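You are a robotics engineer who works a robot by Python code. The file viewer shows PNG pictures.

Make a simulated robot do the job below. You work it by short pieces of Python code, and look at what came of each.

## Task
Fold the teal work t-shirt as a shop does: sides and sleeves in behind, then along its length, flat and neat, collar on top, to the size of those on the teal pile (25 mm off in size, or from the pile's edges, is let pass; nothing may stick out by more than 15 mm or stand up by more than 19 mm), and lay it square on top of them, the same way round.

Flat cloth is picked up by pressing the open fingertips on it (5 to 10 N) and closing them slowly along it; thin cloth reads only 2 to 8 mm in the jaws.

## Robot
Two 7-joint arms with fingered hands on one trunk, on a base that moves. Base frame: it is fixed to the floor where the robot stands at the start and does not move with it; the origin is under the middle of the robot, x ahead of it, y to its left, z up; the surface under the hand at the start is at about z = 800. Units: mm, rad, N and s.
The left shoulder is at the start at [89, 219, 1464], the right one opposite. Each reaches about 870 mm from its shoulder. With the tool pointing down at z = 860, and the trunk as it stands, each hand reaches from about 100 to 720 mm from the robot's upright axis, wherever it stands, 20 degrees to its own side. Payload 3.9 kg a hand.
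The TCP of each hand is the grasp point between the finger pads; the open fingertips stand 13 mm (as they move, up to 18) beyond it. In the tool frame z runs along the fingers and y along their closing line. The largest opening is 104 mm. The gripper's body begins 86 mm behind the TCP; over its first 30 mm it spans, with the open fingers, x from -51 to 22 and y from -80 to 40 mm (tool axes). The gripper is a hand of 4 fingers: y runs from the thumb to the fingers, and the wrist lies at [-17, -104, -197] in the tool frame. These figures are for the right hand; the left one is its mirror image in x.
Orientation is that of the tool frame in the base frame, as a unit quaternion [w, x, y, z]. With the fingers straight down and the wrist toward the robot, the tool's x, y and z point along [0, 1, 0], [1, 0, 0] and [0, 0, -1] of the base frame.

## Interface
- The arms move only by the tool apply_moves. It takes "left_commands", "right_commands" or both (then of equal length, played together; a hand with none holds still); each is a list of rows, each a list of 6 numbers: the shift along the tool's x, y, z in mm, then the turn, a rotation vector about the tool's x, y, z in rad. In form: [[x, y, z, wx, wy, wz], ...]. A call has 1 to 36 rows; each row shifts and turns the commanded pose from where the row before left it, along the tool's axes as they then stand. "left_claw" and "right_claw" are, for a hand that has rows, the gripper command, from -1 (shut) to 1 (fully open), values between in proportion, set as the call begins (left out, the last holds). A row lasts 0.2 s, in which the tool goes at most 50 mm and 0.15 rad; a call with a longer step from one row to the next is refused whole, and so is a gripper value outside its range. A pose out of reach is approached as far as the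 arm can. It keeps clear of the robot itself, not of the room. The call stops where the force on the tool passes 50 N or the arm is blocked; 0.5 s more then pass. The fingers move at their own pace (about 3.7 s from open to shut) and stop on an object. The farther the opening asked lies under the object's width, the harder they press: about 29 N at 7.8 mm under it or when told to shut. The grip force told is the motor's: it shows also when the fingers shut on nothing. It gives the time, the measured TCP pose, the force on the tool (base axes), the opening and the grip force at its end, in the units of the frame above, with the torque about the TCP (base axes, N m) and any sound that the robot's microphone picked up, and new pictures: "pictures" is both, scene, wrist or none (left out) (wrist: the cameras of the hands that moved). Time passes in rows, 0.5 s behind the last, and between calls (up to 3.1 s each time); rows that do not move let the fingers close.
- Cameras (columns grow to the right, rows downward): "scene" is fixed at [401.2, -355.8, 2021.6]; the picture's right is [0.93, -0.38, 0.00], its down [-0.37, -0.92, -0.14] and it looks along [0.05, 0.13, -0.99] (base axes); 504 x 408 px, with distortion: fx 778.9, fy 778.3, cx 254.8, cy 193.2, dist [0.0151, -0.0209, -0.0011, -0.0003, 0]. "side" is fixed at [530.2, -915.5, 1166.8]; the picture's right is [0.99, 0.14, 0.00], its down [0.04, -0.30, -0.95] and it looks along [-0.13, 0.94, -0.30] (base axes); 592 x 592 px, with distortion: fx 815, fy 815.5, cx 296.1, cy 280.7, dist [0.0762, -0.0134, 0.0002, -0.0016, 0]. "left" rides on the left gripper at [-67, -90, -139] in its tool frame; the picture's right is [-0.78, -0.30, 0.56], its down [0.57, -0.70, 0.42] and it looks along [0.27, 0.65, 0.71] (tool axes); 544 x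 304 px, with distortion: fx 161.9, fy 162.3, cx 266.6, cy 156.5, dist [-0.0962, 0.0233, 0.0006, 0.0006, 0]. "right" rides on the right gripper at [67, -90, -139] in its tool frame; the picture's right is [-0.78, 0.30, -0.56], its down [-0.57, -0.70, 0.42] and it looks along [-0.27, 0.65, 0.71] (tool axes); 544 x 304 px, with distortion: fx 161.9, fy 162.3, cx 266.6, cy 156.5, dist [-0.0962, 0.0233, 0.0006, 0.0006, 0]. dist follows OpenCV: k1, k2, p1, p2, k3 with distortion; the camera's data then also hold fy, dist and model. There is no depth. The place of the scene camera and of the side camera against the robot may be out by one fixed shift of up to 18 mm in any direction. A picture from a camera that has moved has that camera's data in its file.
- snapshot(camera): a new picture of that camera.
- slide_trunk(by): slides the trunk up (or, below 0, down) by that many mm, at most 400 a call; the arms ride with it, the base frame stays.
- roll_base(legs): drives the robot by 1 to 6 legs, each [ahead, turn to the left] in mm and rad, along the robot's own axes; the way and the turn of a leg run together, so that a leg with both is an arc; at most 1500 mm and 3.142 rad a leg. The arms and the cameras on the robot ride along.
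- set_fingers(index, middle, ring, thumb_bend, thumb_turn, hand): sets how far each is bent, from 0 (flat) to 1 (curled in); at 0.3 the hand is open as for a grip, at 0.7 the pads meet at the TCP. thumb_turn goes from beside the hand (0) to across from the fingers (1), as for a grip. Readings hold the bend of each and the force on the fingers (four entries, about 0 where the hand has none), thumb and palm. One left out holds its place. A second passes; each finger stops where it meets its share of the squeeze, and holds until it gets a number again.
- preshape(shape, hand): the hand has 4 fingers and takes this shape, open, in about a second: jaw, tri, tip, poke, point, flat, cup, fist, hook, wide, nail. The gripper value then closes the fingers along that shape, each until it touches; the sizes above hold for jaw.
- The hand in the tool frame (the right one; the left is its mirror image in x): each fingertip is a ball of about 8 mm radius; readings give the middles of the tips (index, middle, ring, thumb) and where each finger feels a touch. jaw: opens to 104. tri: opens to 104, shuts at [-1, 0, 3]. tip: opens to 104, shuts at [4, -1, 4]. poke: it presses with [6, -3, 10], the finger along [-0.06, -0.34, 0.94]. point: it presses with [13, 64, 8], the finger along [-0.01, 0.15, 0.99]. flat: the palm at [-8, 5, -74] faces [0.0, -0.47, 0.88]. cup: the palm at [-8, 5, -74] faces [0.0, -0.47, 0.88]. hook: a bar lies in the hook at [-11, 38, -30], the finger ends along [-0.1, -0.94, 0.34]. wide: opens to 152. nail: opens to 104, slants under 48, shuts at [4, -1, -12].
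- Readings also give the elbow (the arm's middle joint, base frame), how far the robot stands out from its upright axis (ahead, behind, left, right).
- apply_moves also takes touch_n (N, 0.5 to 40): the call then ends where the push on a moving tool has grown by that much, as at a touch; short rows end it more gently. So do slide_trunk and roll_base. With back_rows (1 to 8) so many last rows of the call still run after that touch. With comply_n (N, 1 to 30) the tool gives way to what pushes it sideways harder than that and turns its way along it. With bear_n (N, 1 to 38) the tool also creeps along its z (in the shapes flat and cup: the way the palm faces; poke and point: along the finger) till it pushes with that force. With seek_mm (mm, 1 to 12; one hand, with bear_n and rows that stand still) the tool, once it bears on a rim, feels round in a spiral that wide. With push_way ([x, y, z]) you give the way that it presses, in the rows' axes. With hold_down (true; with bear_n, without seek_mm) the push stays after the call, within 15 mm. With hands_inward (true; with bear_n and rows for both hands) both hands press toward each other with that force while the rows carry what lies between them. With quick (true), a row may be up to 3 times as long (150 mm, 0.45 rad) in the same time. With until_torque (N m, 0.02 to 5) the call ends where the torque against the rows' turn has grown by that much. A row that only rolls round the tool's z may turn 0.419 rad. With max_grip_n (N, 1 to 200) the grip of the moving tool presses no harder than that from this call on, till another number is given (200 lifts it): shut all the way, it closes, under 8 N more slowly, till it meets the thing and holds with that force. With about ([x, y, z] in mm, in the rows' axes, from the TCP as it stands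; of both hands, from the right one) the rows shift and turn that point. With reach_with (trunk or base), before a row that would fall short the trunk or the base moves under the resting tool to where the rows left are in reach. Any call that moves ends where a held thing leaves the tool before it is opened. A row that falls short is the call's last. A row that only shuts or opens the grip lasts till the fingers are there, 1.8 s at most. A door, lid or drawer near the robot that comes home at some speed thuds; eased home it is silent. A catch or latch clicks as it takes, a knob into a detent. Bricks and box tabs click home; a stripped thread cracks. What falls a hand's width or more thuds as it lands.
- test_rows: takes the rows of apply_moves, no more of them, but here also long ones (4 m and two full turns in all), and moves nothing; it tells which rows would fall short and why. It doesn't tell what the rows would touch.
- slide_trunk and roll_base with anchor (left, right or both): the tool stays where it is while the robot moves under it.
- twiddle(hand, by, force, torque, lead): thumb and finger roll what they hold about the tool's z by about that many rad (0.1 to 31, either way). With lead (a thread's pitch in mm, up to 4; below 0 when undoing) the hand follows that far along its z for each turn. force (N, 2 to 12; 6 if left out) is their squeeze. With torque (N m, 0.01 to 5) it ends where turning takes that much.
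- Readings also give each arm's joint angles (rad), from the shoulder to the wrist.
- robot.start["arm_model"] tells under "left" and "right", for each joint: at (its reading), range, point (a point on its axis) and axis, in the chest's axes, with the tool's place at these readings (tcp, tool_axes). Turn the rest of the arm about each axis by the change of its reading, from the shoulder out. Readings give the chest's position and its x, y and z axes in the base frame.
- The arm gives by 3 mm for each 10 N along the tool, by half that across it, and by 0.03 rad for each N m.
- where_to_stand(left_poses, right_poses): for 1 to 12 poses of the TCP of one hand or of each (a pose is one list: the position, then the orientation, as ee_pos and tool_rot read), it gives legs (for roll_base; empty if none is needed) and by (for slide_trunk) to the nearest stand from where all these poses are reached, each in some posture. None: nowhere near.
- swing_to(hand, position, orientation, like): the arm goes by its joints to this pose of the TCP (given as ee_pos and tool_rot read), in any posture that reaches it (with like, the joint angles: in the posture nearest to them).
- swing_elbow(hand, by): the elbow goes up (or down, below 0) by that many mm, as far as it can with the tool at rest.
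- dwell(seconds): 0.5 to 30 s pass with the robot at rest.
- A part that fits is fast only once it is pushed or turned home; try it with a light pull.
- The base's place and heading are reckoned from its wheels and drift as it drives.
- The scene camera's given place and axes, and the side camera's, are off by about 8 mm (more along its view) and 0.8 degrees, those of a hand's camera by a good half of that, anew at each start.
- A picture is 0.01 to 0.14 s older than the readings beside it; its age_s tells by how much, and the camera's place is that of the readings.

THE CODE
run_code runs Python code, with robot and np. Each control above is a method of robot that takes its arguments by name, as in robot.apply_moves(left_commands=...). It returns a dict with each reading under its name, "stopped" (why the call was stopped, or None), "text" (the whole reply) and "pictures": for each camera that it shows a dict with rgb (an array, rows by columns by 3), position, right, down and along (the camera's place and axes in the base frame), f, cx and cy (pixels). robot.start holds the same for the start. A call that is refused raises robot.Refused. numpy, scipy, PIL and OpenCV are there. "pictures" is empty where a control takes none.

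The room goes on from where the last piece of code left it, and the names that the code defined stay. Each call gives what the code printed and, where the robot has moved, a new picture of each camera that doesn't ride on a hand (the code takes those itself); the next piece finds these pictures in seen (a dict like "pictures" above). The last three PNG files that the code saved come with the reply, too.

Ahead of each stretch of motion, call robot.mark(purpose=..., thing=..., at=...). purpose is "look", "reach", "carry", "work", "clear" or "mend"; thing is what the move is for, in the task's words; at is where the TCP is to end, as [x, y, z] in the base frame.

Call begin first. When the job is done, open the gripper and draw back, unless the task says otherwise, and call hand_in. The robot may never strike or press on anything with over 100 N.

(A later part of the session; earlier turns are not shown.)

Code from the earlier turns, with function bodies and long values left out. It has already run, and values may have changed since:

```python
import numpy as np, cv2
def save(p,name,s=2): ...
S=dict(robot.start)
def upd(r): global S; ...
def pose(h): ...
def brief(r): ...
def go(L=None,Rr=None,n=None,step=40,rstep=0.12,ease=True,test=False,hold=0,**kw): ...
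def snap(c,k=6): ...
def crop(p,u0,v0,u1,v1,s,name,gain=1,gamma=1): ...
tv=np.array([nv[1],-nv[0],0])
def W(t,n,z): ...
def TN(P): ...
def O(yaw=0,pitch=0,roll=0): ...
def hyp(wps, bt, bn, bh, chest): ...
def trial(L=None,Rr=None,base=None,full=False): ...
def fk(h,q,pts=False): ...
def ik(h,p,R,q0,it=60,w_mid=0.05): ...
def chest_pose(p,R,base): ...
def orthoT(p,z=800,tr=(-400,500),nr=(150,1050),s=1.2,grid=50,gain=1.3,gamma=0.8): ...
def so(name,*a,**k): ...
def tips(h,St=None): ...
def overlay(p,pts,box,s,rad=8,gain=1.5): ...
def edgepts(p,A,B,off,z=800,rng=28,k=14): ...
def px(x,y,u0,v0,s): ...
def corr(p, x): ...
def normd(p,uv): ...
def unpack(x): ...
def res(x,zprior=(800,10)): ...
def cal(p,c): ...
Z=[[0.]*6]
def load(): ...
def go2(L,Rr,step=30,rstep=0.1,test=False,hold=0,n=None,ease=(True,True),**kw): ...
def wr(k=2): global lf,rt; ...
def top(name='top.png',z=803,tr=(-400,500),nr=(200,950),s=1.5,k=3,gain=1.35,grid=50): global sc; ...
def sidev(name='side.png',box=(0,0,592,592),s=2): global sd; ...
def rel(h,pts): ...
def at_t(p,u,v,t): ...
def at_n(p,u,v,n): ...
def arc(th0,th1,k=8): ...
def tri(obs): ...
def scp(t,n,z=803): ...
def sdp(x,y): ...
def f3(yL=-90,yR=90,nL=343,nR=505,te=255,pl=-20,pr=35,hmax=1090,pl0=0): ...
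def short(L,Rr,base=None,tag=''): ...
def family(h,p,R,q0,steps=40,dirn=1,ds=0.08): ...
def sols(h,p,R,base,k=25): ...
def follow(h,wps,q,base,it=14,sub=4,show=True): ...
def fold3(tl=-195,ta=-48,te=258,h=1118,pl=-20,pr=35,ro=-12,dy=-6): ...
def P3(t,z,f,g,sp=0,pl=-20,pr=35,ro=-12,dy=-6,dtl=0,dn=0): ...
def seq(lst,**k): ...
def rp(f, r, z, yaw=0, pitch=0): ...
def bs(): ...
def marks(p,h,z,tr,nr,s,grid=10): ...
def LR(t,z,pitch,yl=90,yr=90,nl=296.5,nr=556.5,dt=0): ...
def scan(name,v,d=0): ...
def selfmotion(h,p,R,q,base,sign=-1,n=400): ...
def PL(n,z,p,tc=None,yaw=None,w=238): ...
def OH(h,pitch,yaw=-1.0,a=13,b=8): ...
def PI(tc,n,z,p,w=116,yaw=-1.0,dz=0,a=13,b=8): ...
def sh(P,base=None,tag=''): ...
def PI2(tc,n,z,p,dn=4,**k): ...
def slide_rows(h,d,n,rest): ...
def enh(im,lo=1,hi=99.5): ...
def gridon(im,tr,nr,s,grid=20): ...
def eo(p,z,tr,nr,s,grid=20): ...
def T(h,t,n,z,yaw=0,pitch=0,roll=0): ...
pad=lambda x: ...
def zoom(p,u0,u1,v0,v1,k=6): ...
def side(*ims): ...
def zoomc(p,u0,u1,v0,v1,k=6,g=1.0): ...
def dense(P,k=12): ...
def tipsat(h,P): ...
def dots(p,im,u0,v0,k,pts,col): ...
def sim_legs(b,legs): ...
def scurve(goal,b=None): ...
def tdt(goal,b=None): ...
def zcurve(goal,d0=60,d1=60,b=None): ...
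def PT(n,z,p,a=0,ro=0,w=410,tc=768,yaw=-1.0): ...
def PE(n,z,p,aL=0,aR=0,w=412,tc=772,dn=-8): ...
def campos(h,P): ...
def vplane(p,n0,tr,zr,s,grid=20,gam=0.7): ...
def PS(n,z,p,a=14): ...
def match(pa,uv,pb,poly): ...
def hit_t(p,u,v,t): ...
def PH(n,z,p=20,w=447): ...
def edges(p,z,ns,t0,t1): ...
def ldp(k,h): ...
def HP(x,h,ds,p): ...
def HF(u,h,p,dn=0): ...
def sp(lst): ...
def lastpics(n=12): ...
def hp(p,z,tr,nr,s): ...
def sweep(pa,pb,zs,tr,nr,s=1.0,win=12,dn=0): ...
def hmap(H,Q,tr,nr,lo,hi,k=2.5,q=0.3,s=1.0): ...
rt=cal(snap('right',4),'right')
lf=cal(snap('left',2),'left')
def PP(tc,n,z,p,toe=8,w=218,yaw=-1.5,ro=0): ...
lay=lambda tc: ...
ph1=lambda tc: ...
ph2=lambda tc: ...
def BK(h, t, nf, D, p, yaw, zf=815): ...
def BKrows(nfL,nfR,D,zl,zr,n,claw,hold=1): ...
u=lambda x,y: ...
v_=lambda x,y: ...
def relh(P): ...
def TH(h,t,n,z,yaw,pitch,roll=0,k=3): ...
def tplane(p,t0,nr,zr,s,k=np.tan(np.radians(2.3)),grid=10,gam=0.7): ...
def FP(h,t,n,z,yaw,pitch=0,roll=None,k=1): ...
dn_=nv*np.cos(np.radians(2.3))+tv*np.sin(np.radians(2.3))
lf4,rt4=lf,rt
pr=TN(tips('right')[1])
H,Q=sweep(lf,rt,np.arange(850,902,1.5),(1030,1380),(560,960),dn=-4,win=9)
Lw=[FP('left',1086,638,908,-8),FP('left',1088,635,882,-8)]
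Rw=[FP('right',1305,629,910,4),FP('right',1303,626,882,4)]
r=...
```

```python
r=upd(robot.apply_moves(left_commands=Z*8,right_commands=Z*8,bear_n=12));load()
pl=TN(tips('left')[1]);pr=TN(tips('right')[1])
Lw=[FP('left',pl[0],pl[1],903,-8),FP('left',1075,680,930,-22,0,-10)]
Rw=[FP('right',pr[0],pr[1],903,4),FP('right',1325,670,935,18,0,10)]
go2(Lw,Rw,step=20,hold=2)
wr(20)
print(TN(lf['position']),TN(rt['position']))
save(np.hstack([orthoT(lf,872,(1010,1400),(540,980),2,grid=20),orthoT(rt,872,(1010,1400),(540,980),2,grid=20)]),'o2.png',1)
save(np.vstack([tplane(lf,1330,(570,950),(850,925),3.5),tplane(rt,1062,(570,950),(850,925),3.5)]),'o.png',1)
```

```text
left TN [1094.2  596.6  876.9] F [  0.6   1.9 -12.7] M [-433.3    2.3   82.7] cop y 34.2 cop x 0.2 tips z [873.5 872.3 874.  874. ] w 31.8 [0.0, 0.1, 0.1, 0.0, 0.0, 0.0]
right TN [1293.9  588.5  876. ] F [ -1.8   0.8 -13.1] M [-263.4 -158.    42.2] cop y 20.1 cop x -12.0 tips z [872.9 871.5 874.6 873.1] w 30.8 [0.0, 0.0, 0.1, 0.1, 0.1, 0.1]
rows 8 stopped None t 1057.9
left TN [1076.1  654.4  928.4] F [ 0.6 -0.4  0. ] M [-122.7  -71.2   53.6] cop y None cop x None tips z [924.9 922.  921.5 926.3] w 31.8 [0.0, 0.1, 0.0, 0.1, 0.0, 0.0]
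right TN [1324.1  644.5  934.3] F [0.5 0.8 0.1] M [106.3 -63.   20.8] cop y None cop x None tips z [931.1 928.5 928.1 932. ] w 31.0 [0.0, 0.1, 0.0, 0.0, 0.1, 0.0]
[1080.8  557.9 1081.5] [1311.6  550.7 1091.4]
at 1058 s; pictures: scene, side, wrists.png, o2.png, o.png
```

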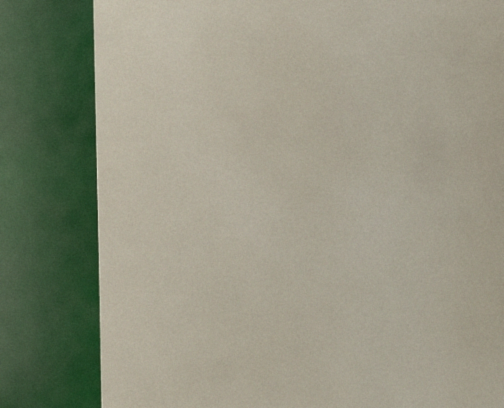

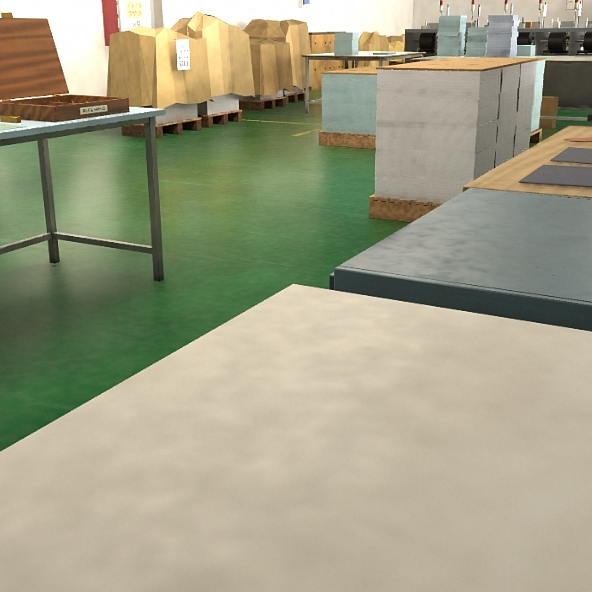

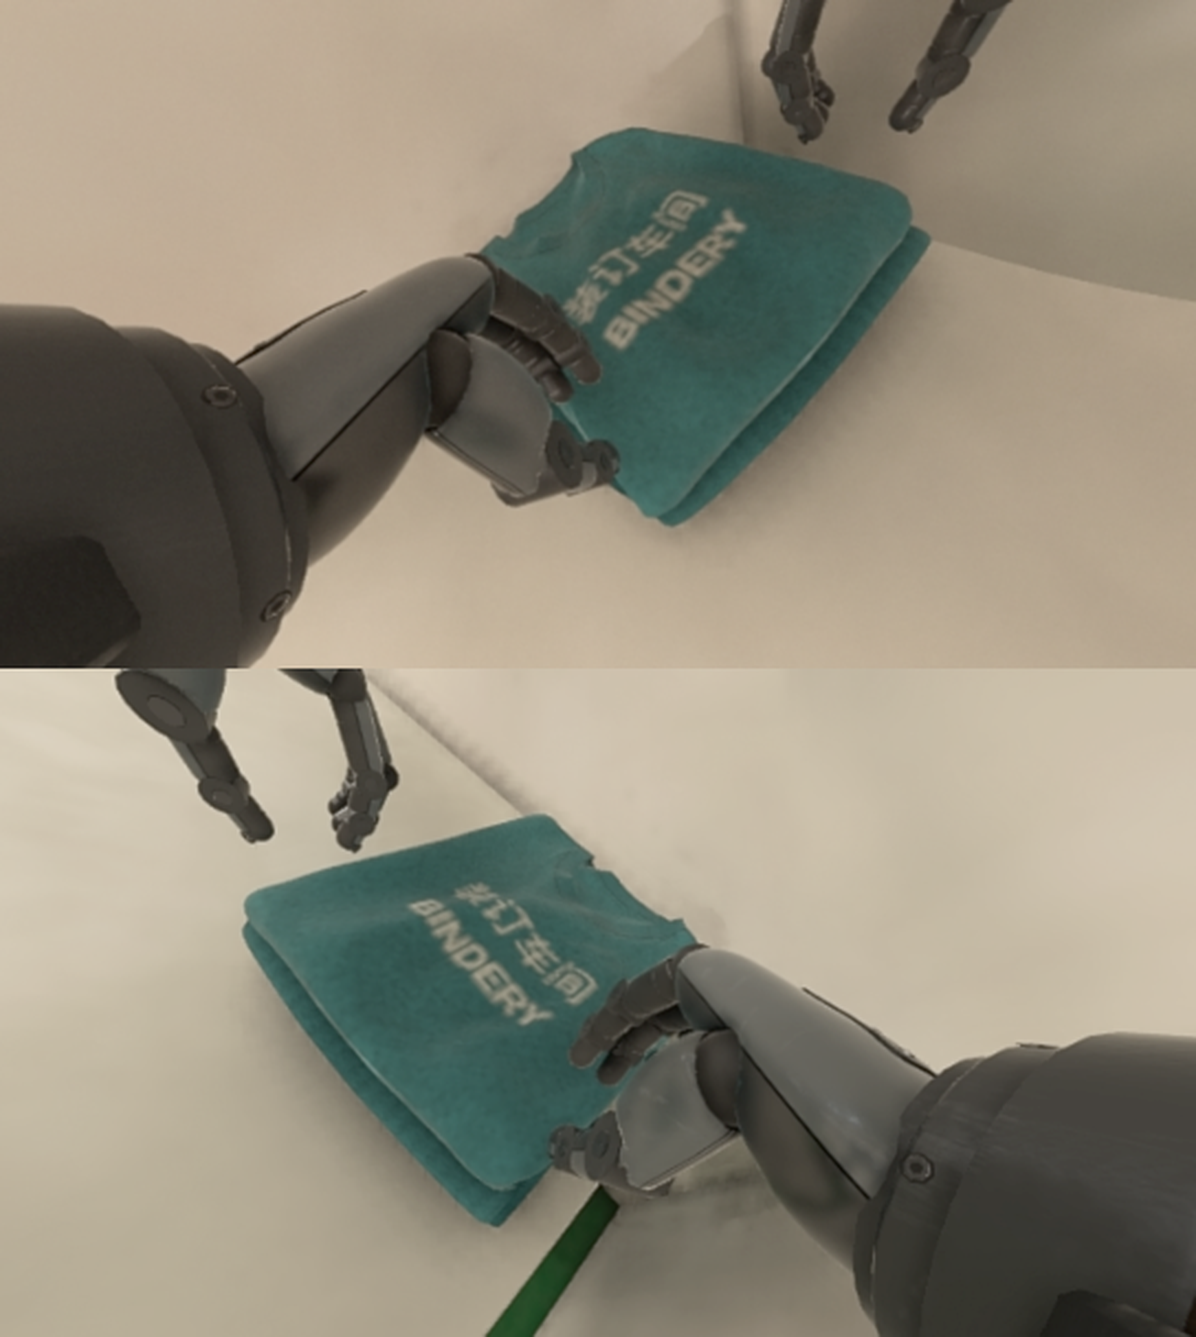

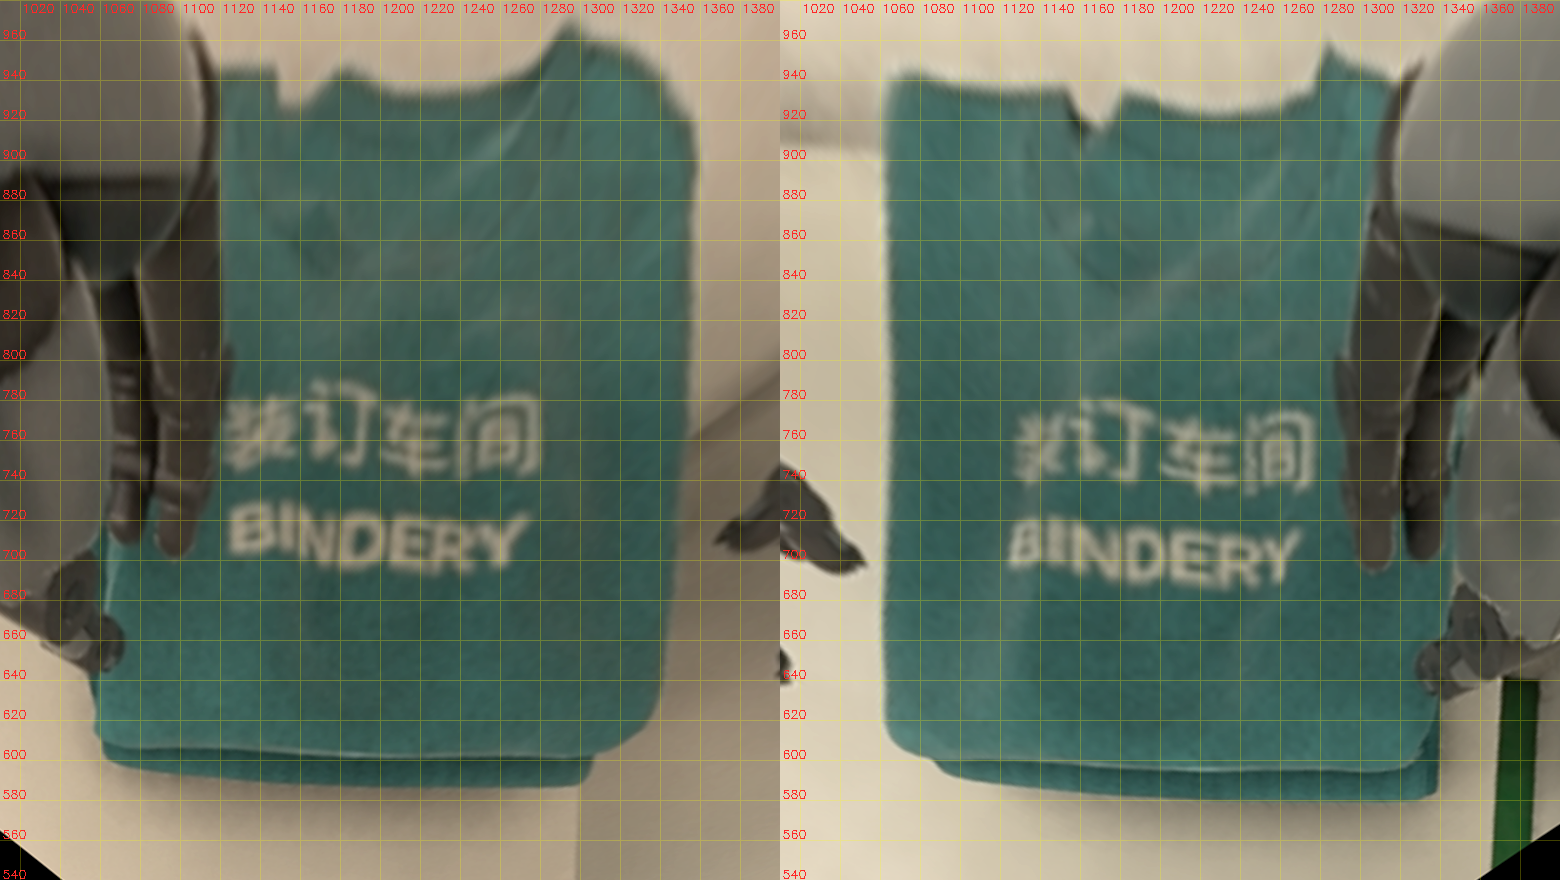

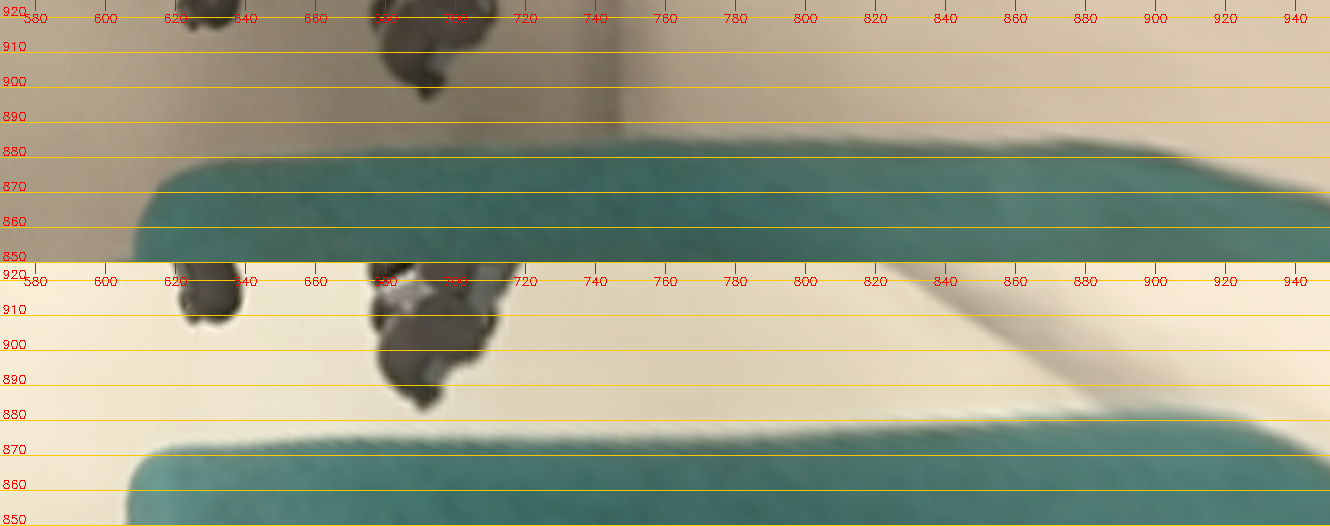

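```python
save(np.hstack([zoomc(lf,215,305,45,125,8,0.9),zoomc(rt,230,320,55,135,8,0.9)]),'z.png',1)
print('R tip',tri([(lf,u(573,153)),(rt,v_(682,918))]))
print('L tip',tri([(lf,u(498,236)),(rt,v_(593,859))]))
print('back neck bump',tri([(lf,u(519,214)),(rt,v_(611,873))]))
```

```text
R tip (array([1284.8,  945.6,  880.4]), [0.4, 0.5])
L tip (array([1149.2,  948.9,  863.9]), [1.1, 1.0])
back neck bump (array([1183.1,  937.5,  871.8]), [1.2, 1.2])
at 1058 s; pictures: z.png
```

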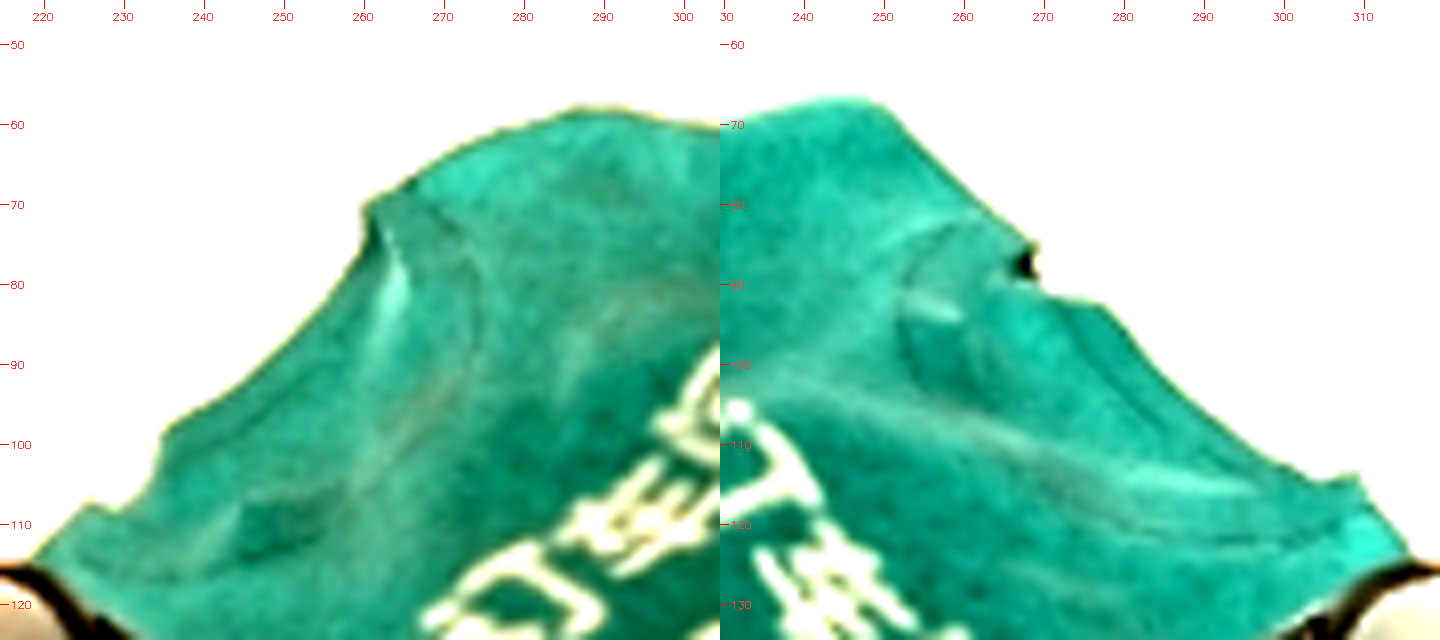

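```python
lf7,rt7=lf,rt
Lw=[FP('left',1082,800,935,-15,-2,-7),FP('left',1092,903,920,-8,-3)]
Rw=[FP('right',1322,795,938,10,-2,7),FP('right',1316,898,920,0,-3)]
r=go2(Lw,Rw,step=32,test=True)
if 'every row' in r['text']:
    robot.mark(purpose='work',thing='shoulders of the folded t-shirt, pressed flat',at=list(W(1205,877,878)))
    go2(Lw,Rw,step=32,hold=1);wr(16)
    print(TN(lf['position']),TN(rt['position']))
    save(np.vstack([marks(lf,'left',875,(1030,1390),(770,980),3,20),marks(rt,'right',875,(1030,1390),(770,980),3,20)]),'o.png',1)
```

```text
10 every row is in reach
rows 10 stopped None t 1060.5
left TN [1101.   878.5  926. ] F [ 0.8 -0.3 -0. ] M [-110.8 -128.4   65.2] cop y None cop x None tips z [920.8 919.9 921.5 924.8] w 31.8 [0.0, 0.0, 0.0, 0.0, 0.0, 0.0]
right TN [1304.5  874.7  925.6] F [-0.1  0.4 -0. ] M [ 61.8  19.9 -16.8] cop y None cop x None tips z [920.2 919.9 922.  924.4] w 31.0 [0.0, 0.0, 0.0, 0.1, 0.1, 0.0]
[1143.4  788.9 1077. ] [1246.4  796.5 1080.9]
at 1061 s; pictures: scene, side, wrists.png, o.png
```

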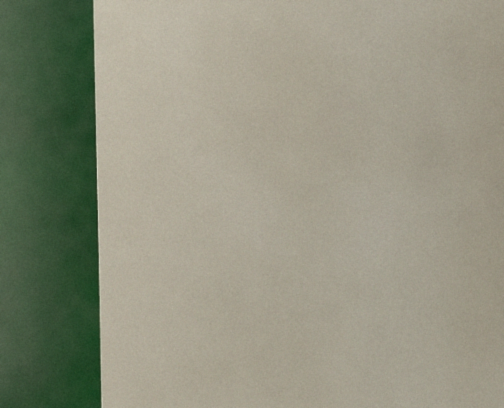

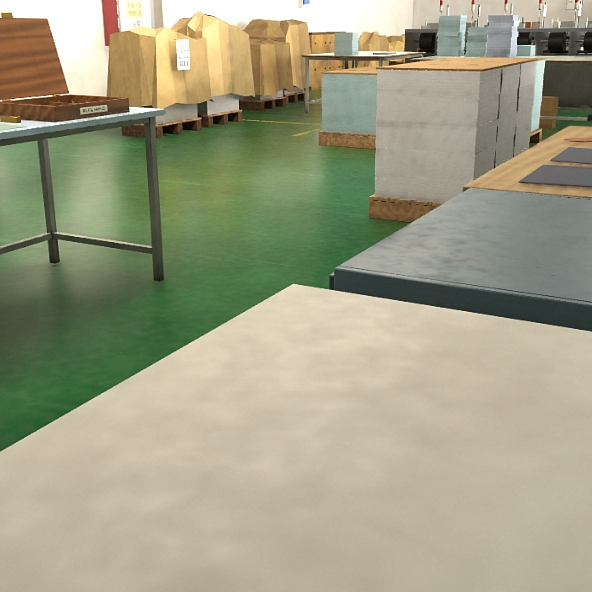

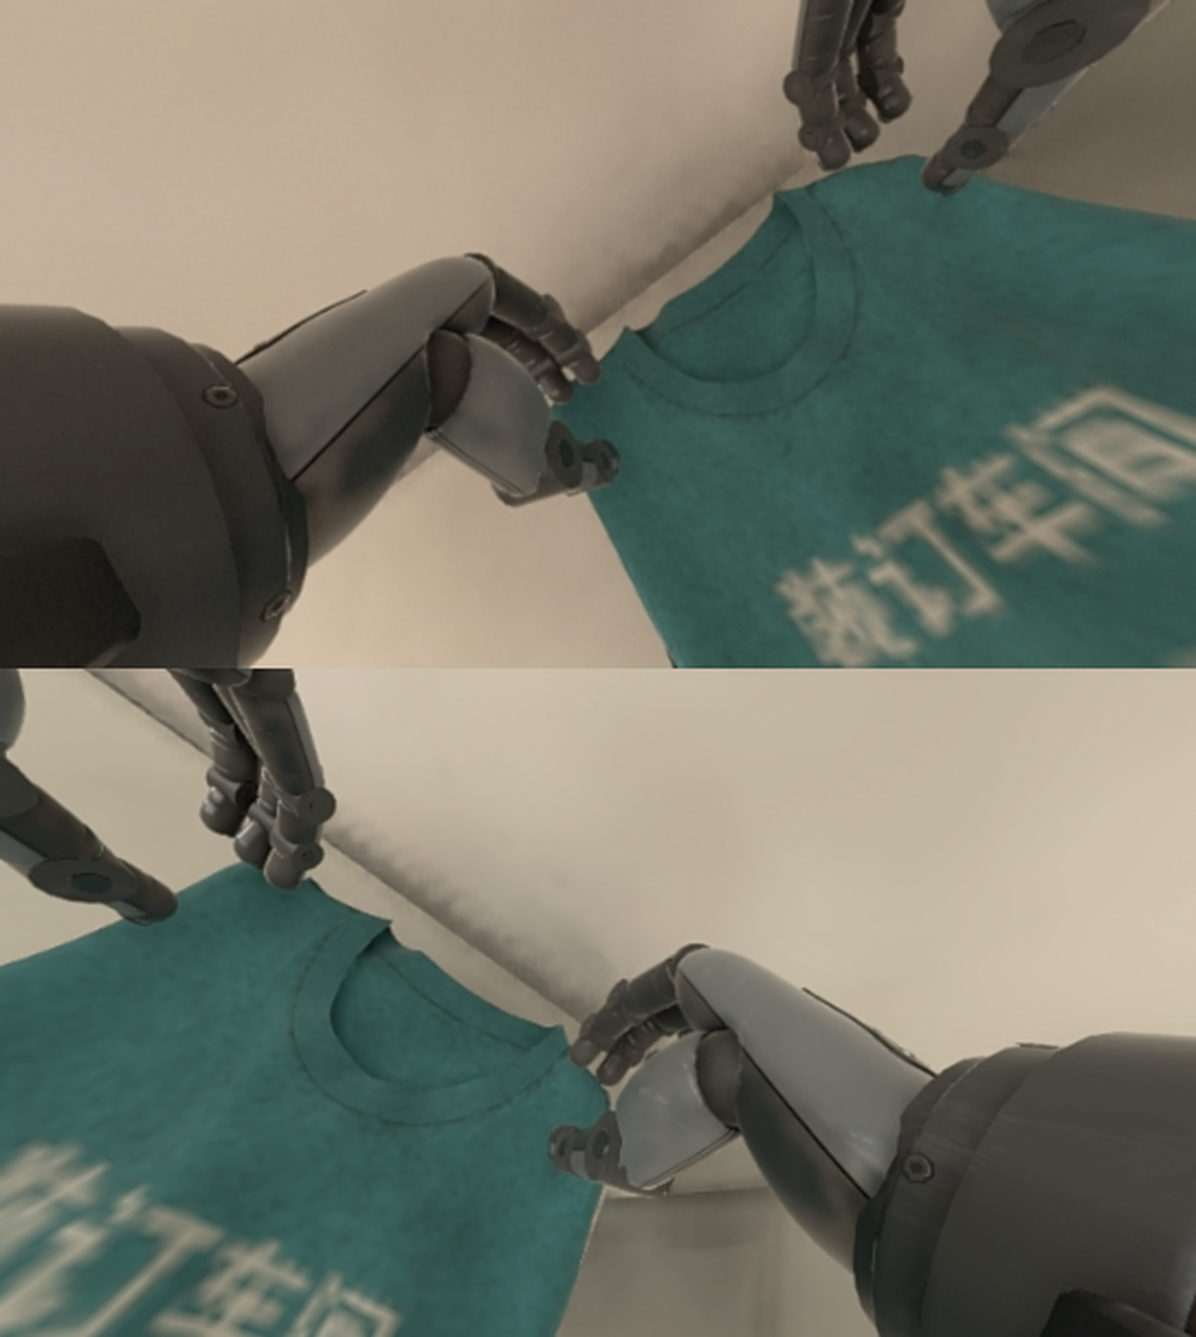

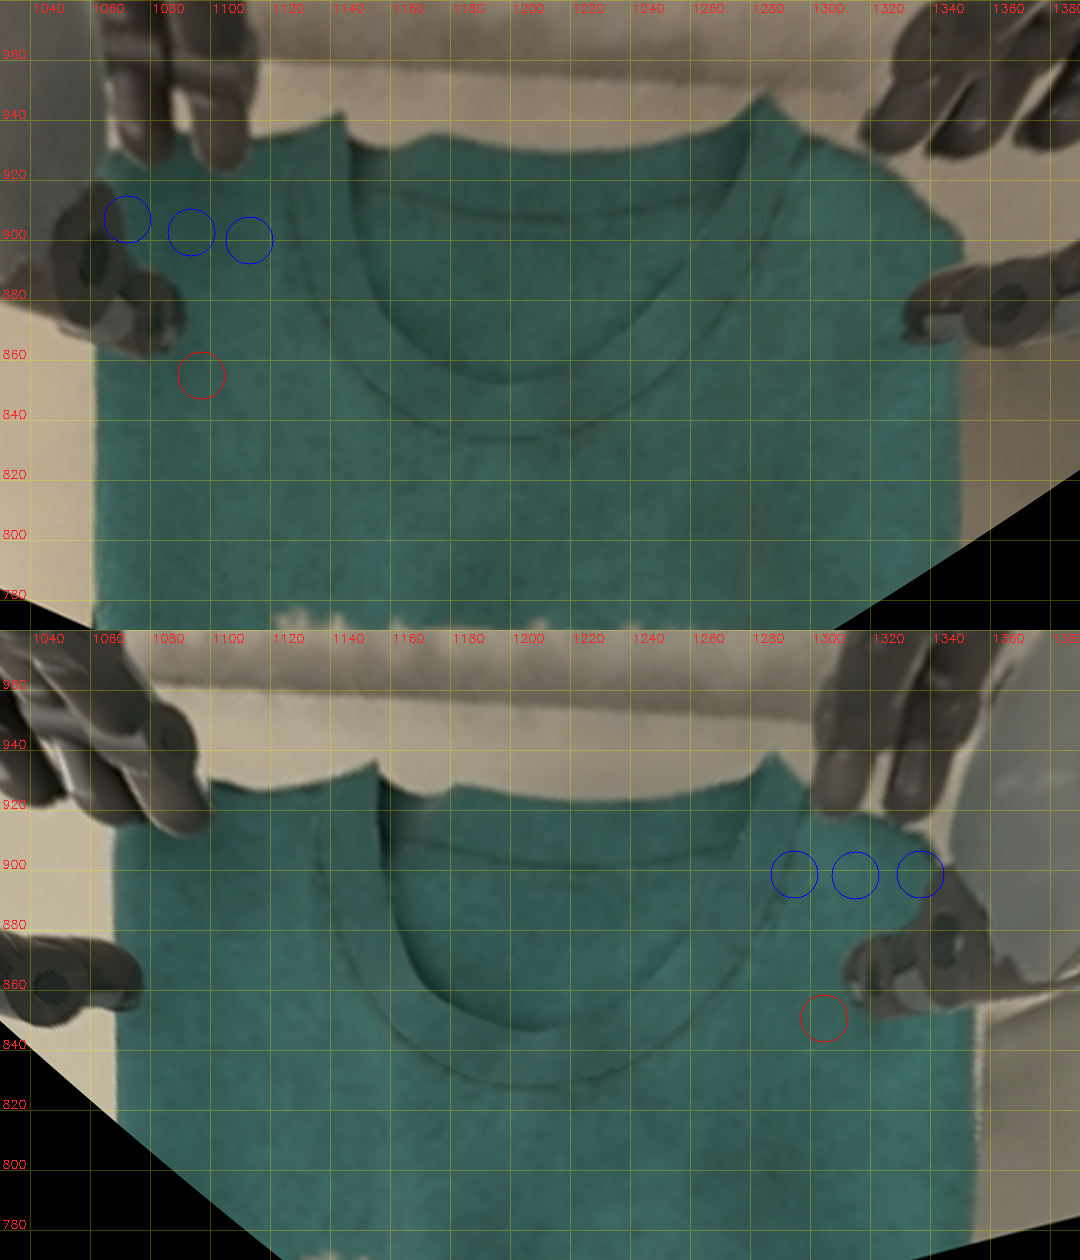

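```python
go2([FP('left',1095,909,882,-8,-3)],[FP('right',1313,903,882,-3,-3)],step=14)
r=upd(robot.apply_moves(left_commands=Z*12,right_commands=Z*12,bear_n=11));load()
pl=TN(tips('left')[1]);pr=TN(tips('right')[1])
Lw=[FP('left',pl[0],pl[1],910,-8,-3),T('left',1065,800,945,-16,-2,-10),T('left',1000,705,935,-25,0,-18)]
Rw=[FP('right',pr[0],pr[1],910,-3,-3),T('right',1340,795,948,10,-2,9),T('right',1385,695,940,20,0,15)]
r=go2(Lw,Rw,step=26,test=True)
if 'every row' in r['text']:
    robot.mark(purpose='clear',thing='folded t-shirt on the pile',at=list(Rw[-1][0]))
    go2(Lw[:1],Rw[:1],step=16,ease=(True,False))
    go2(Lw[1:],Rw[1:],step=28,hold=1,left_claw=0.3,right_claw=0.3);wr(24)
    print(TN(lf['position']),TN(rt['position']),TN(np.array(S['right_elbow'])))
    save(np.hstack([orthoT(lf,872,(1010,1400),(540,980),2,grid=20),orthoT(rt,872,(1010,1400),(540,980),2,grid=20)]),'o2.png',1)
    save(np.vstack([tplane(lf,1330,(570,950),(850,925),3.5),tplane(rt,1062,(570,950),(850,925),3.5)]),'o.png',1)
```

```text
rows 5 stopped None t 1062.0
left TN [1101.7  885.9  888.1] F [ 0.9 -0.8 -0.9] M [-141.9 -102.4   54.6] cop y None cop x None tips z [882.8 882.1 884.  886.9] w 31.8 [0.0, 0.0, 0.0, 0.0, 0.0, 0.0]
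right TN [1301.8  880.3  887.3] F [ 0.3  0.4 -0.2] M [ 57.  -44.8   6. ] cop y None cop x None tips z [882.2 881.9 884.1 885.8] w 31.0 [0.0, 0.1, 0.1, 0.0, 0.0, 0.1]
left TN [1101.8  885.2  879.5] F [  3.   -1.2 -11.7] M [-335.1   27.4    9.4] cop y 28.7 cop x 2.3 tips z [874.5 873.8 875.7 878. ] w 32.0 [0.1, 0.0, 0.1, 0.1, 0.0, 0.1]
right TN [1300.9  880.8  875.5] F [ -0.2   1.8 -10.7] M [ -95.7 -176.8   29.8] cop y 8.9 cop x -16.5 tips z [871.3 870.7 872.8 873.8] w 31.5 [0.0, 0.1, 0.0, 0.1, 0.1, 0.1]
12 every row is in reach
rows 4 stopped None t 1066.2
left TN [1102.4  885.   909.5] F [ 1.1 -0.5 -0.2] M [-117.2 -145.4   87.9] cop y None cop x None tips z [904.1 902.4 905.4 908.5] w 29.2 [0.1, 0.0, 0.0, 0.0, 0.0, 0.1]
right TN [1301.1  879.7  907.7] F [0.  0.3 0.3] M [36.1  6.3 -7.7] cop y None cop x None tips z [903.3 900.9 903.7 906.8] w 30.8 [0.0, 0.0, 0.0, 0.0, 0.1, 0.0]
rows 10 stopped None t 1068.8
left TN [999.7 705.  935. ] F [ 0.5 -0.6 -0.1] M [-144.5  -57.9   57. ] cop y None cop x None tips z [934.5 926.7 924.4 931.7] w 70.5 [0.0, 0.0, 0.0, 0.1, 0.0, 0.0]
right TN [1384.7  695.9  940.6] F [0.4 0.6 0.1] M [ 89.8 -29.2  13.5] cop y None cop x None tips z [939.5 933.6 932.  938.2] w 66.8 [0.0, 0.1, 0.0, 0.0, 0.0, 0.1]
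[ 979.4  615.1 1090.6] [1386.8  604.4 1099.4] [1529.7  321.2 1307.1]
at 1069 s; pictures: scene, side, wrists.png, o2.png, o.png
```

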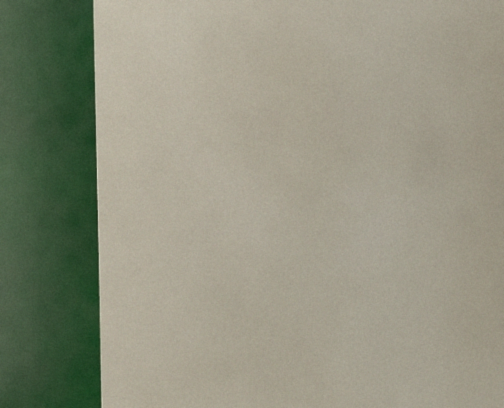

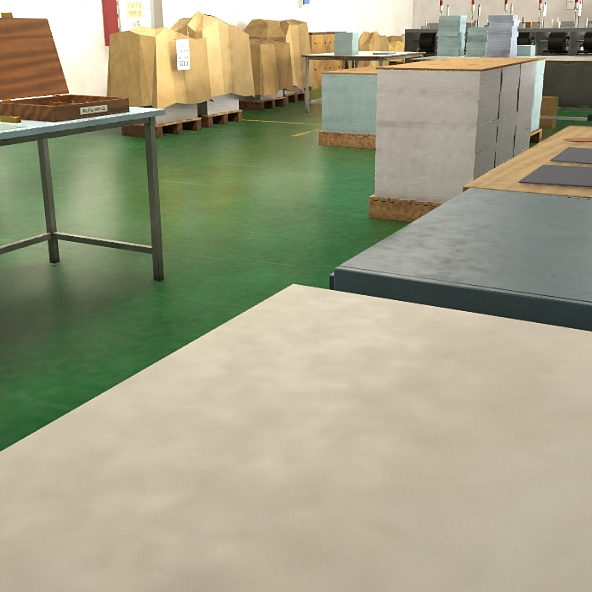

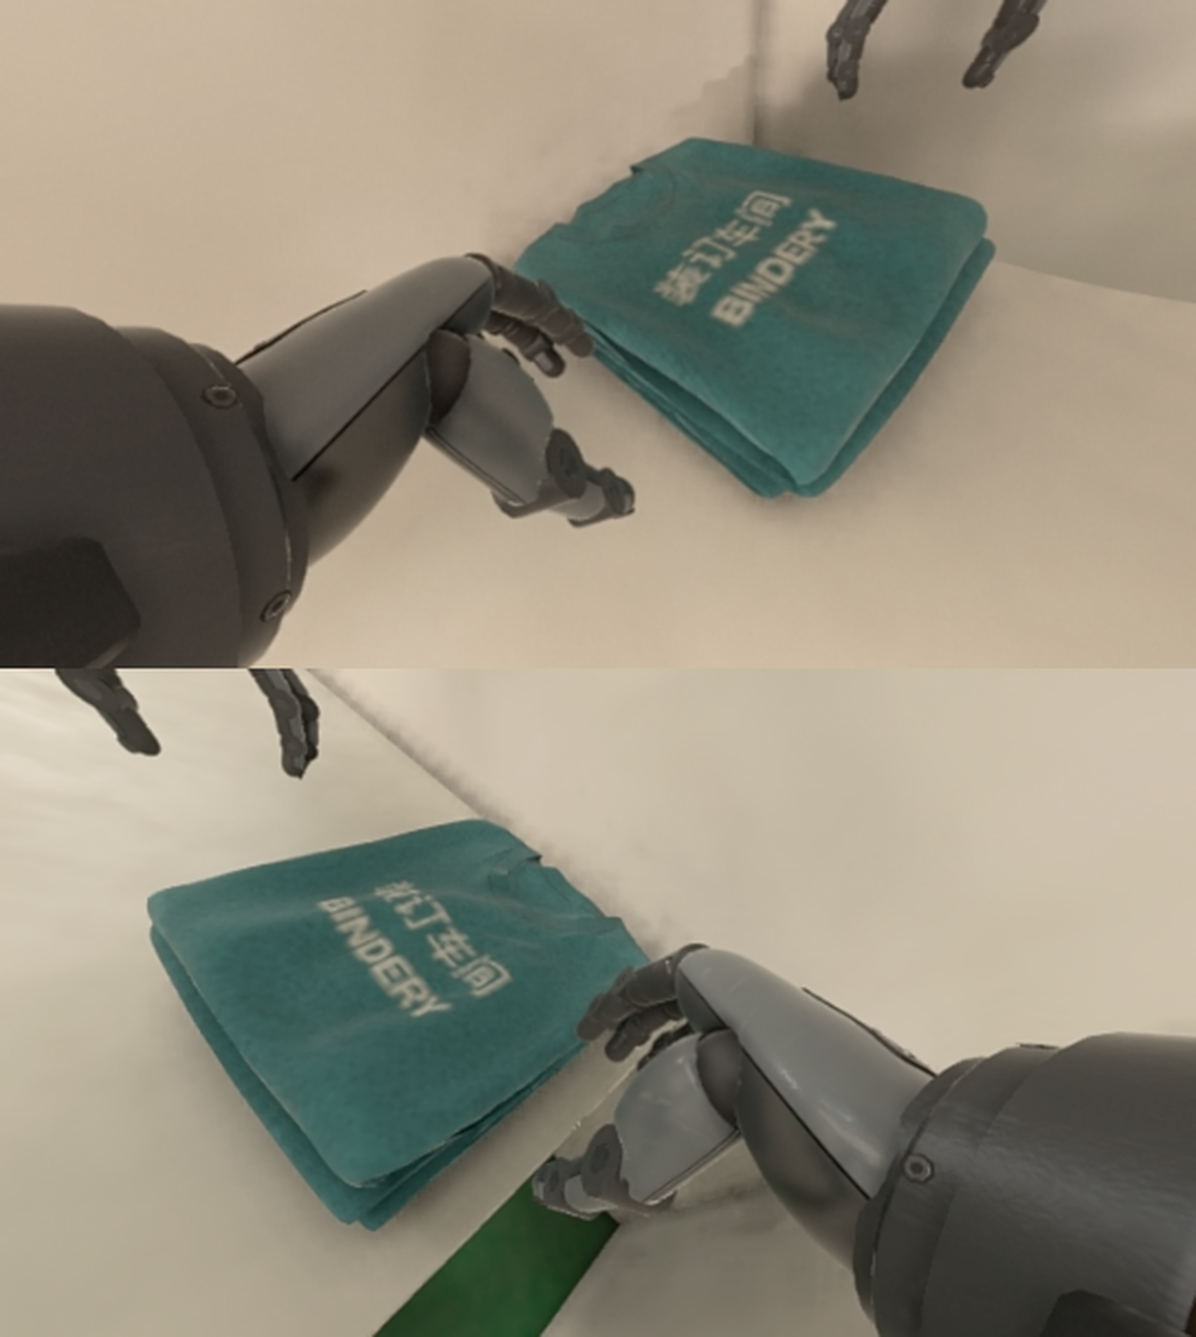

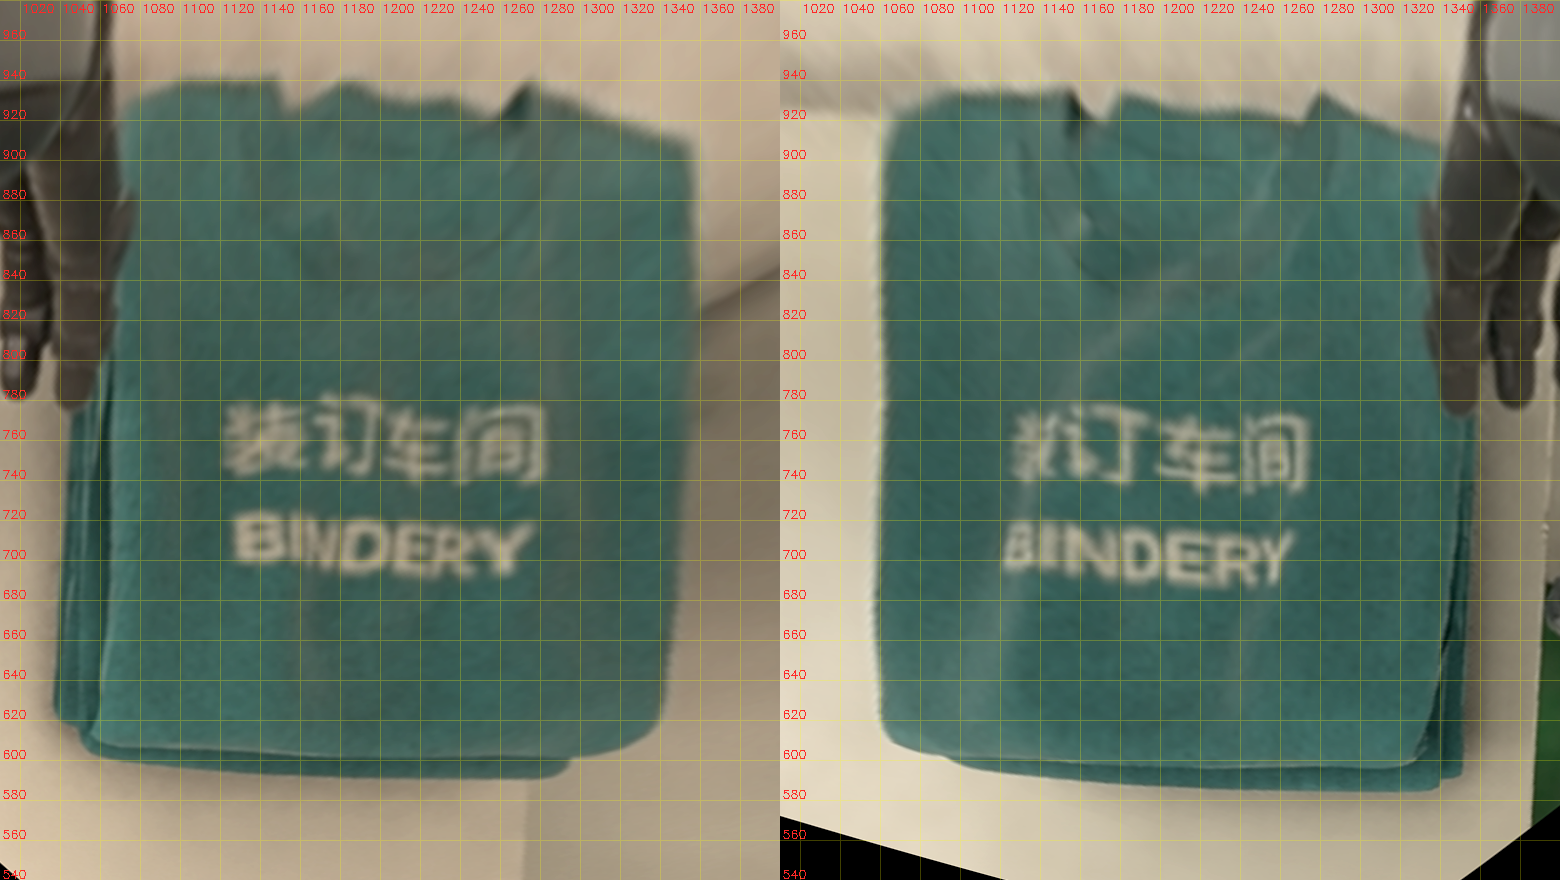

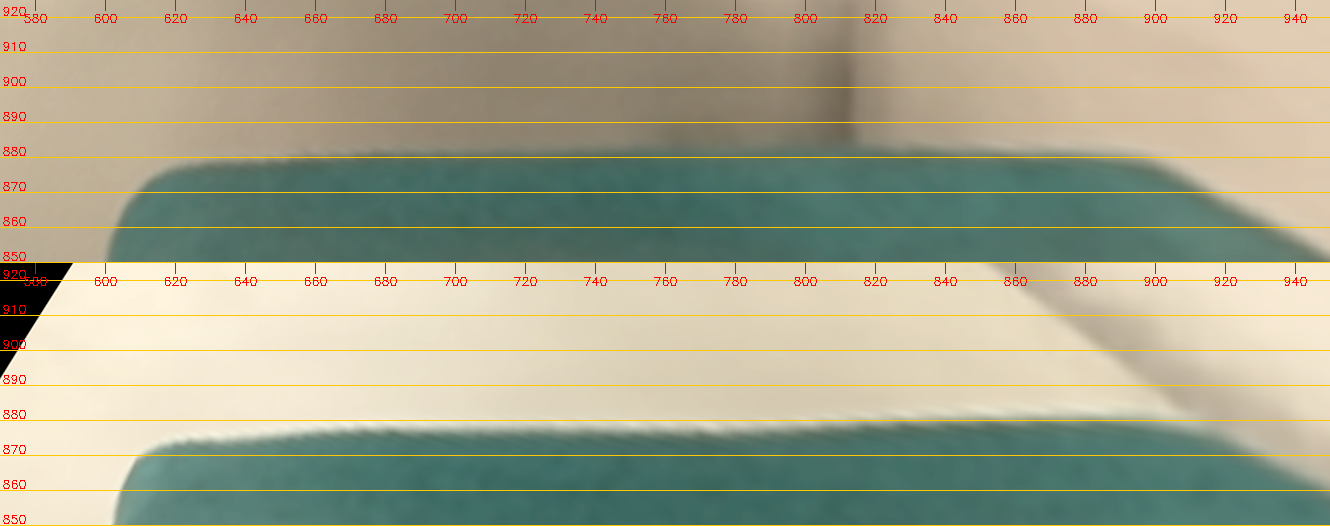

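```python
save(zoomc(lf,228,460,55,232,5,0.9),'z.png',1)
save(zoomc(rt,60,305,60,262,5,0.9),'z2.png',1)
H,Q=sweep(lf,rt,np.arange(856,896,1.0),(1040,1370),(580,950),dn=-5,win=10)
save(hmap(H,Q,(1040,1370),(580,950),856,896,k=3),'h.png',1)
```

```text
at 1069 s; pictures: z.png, z2.png, h.png
```

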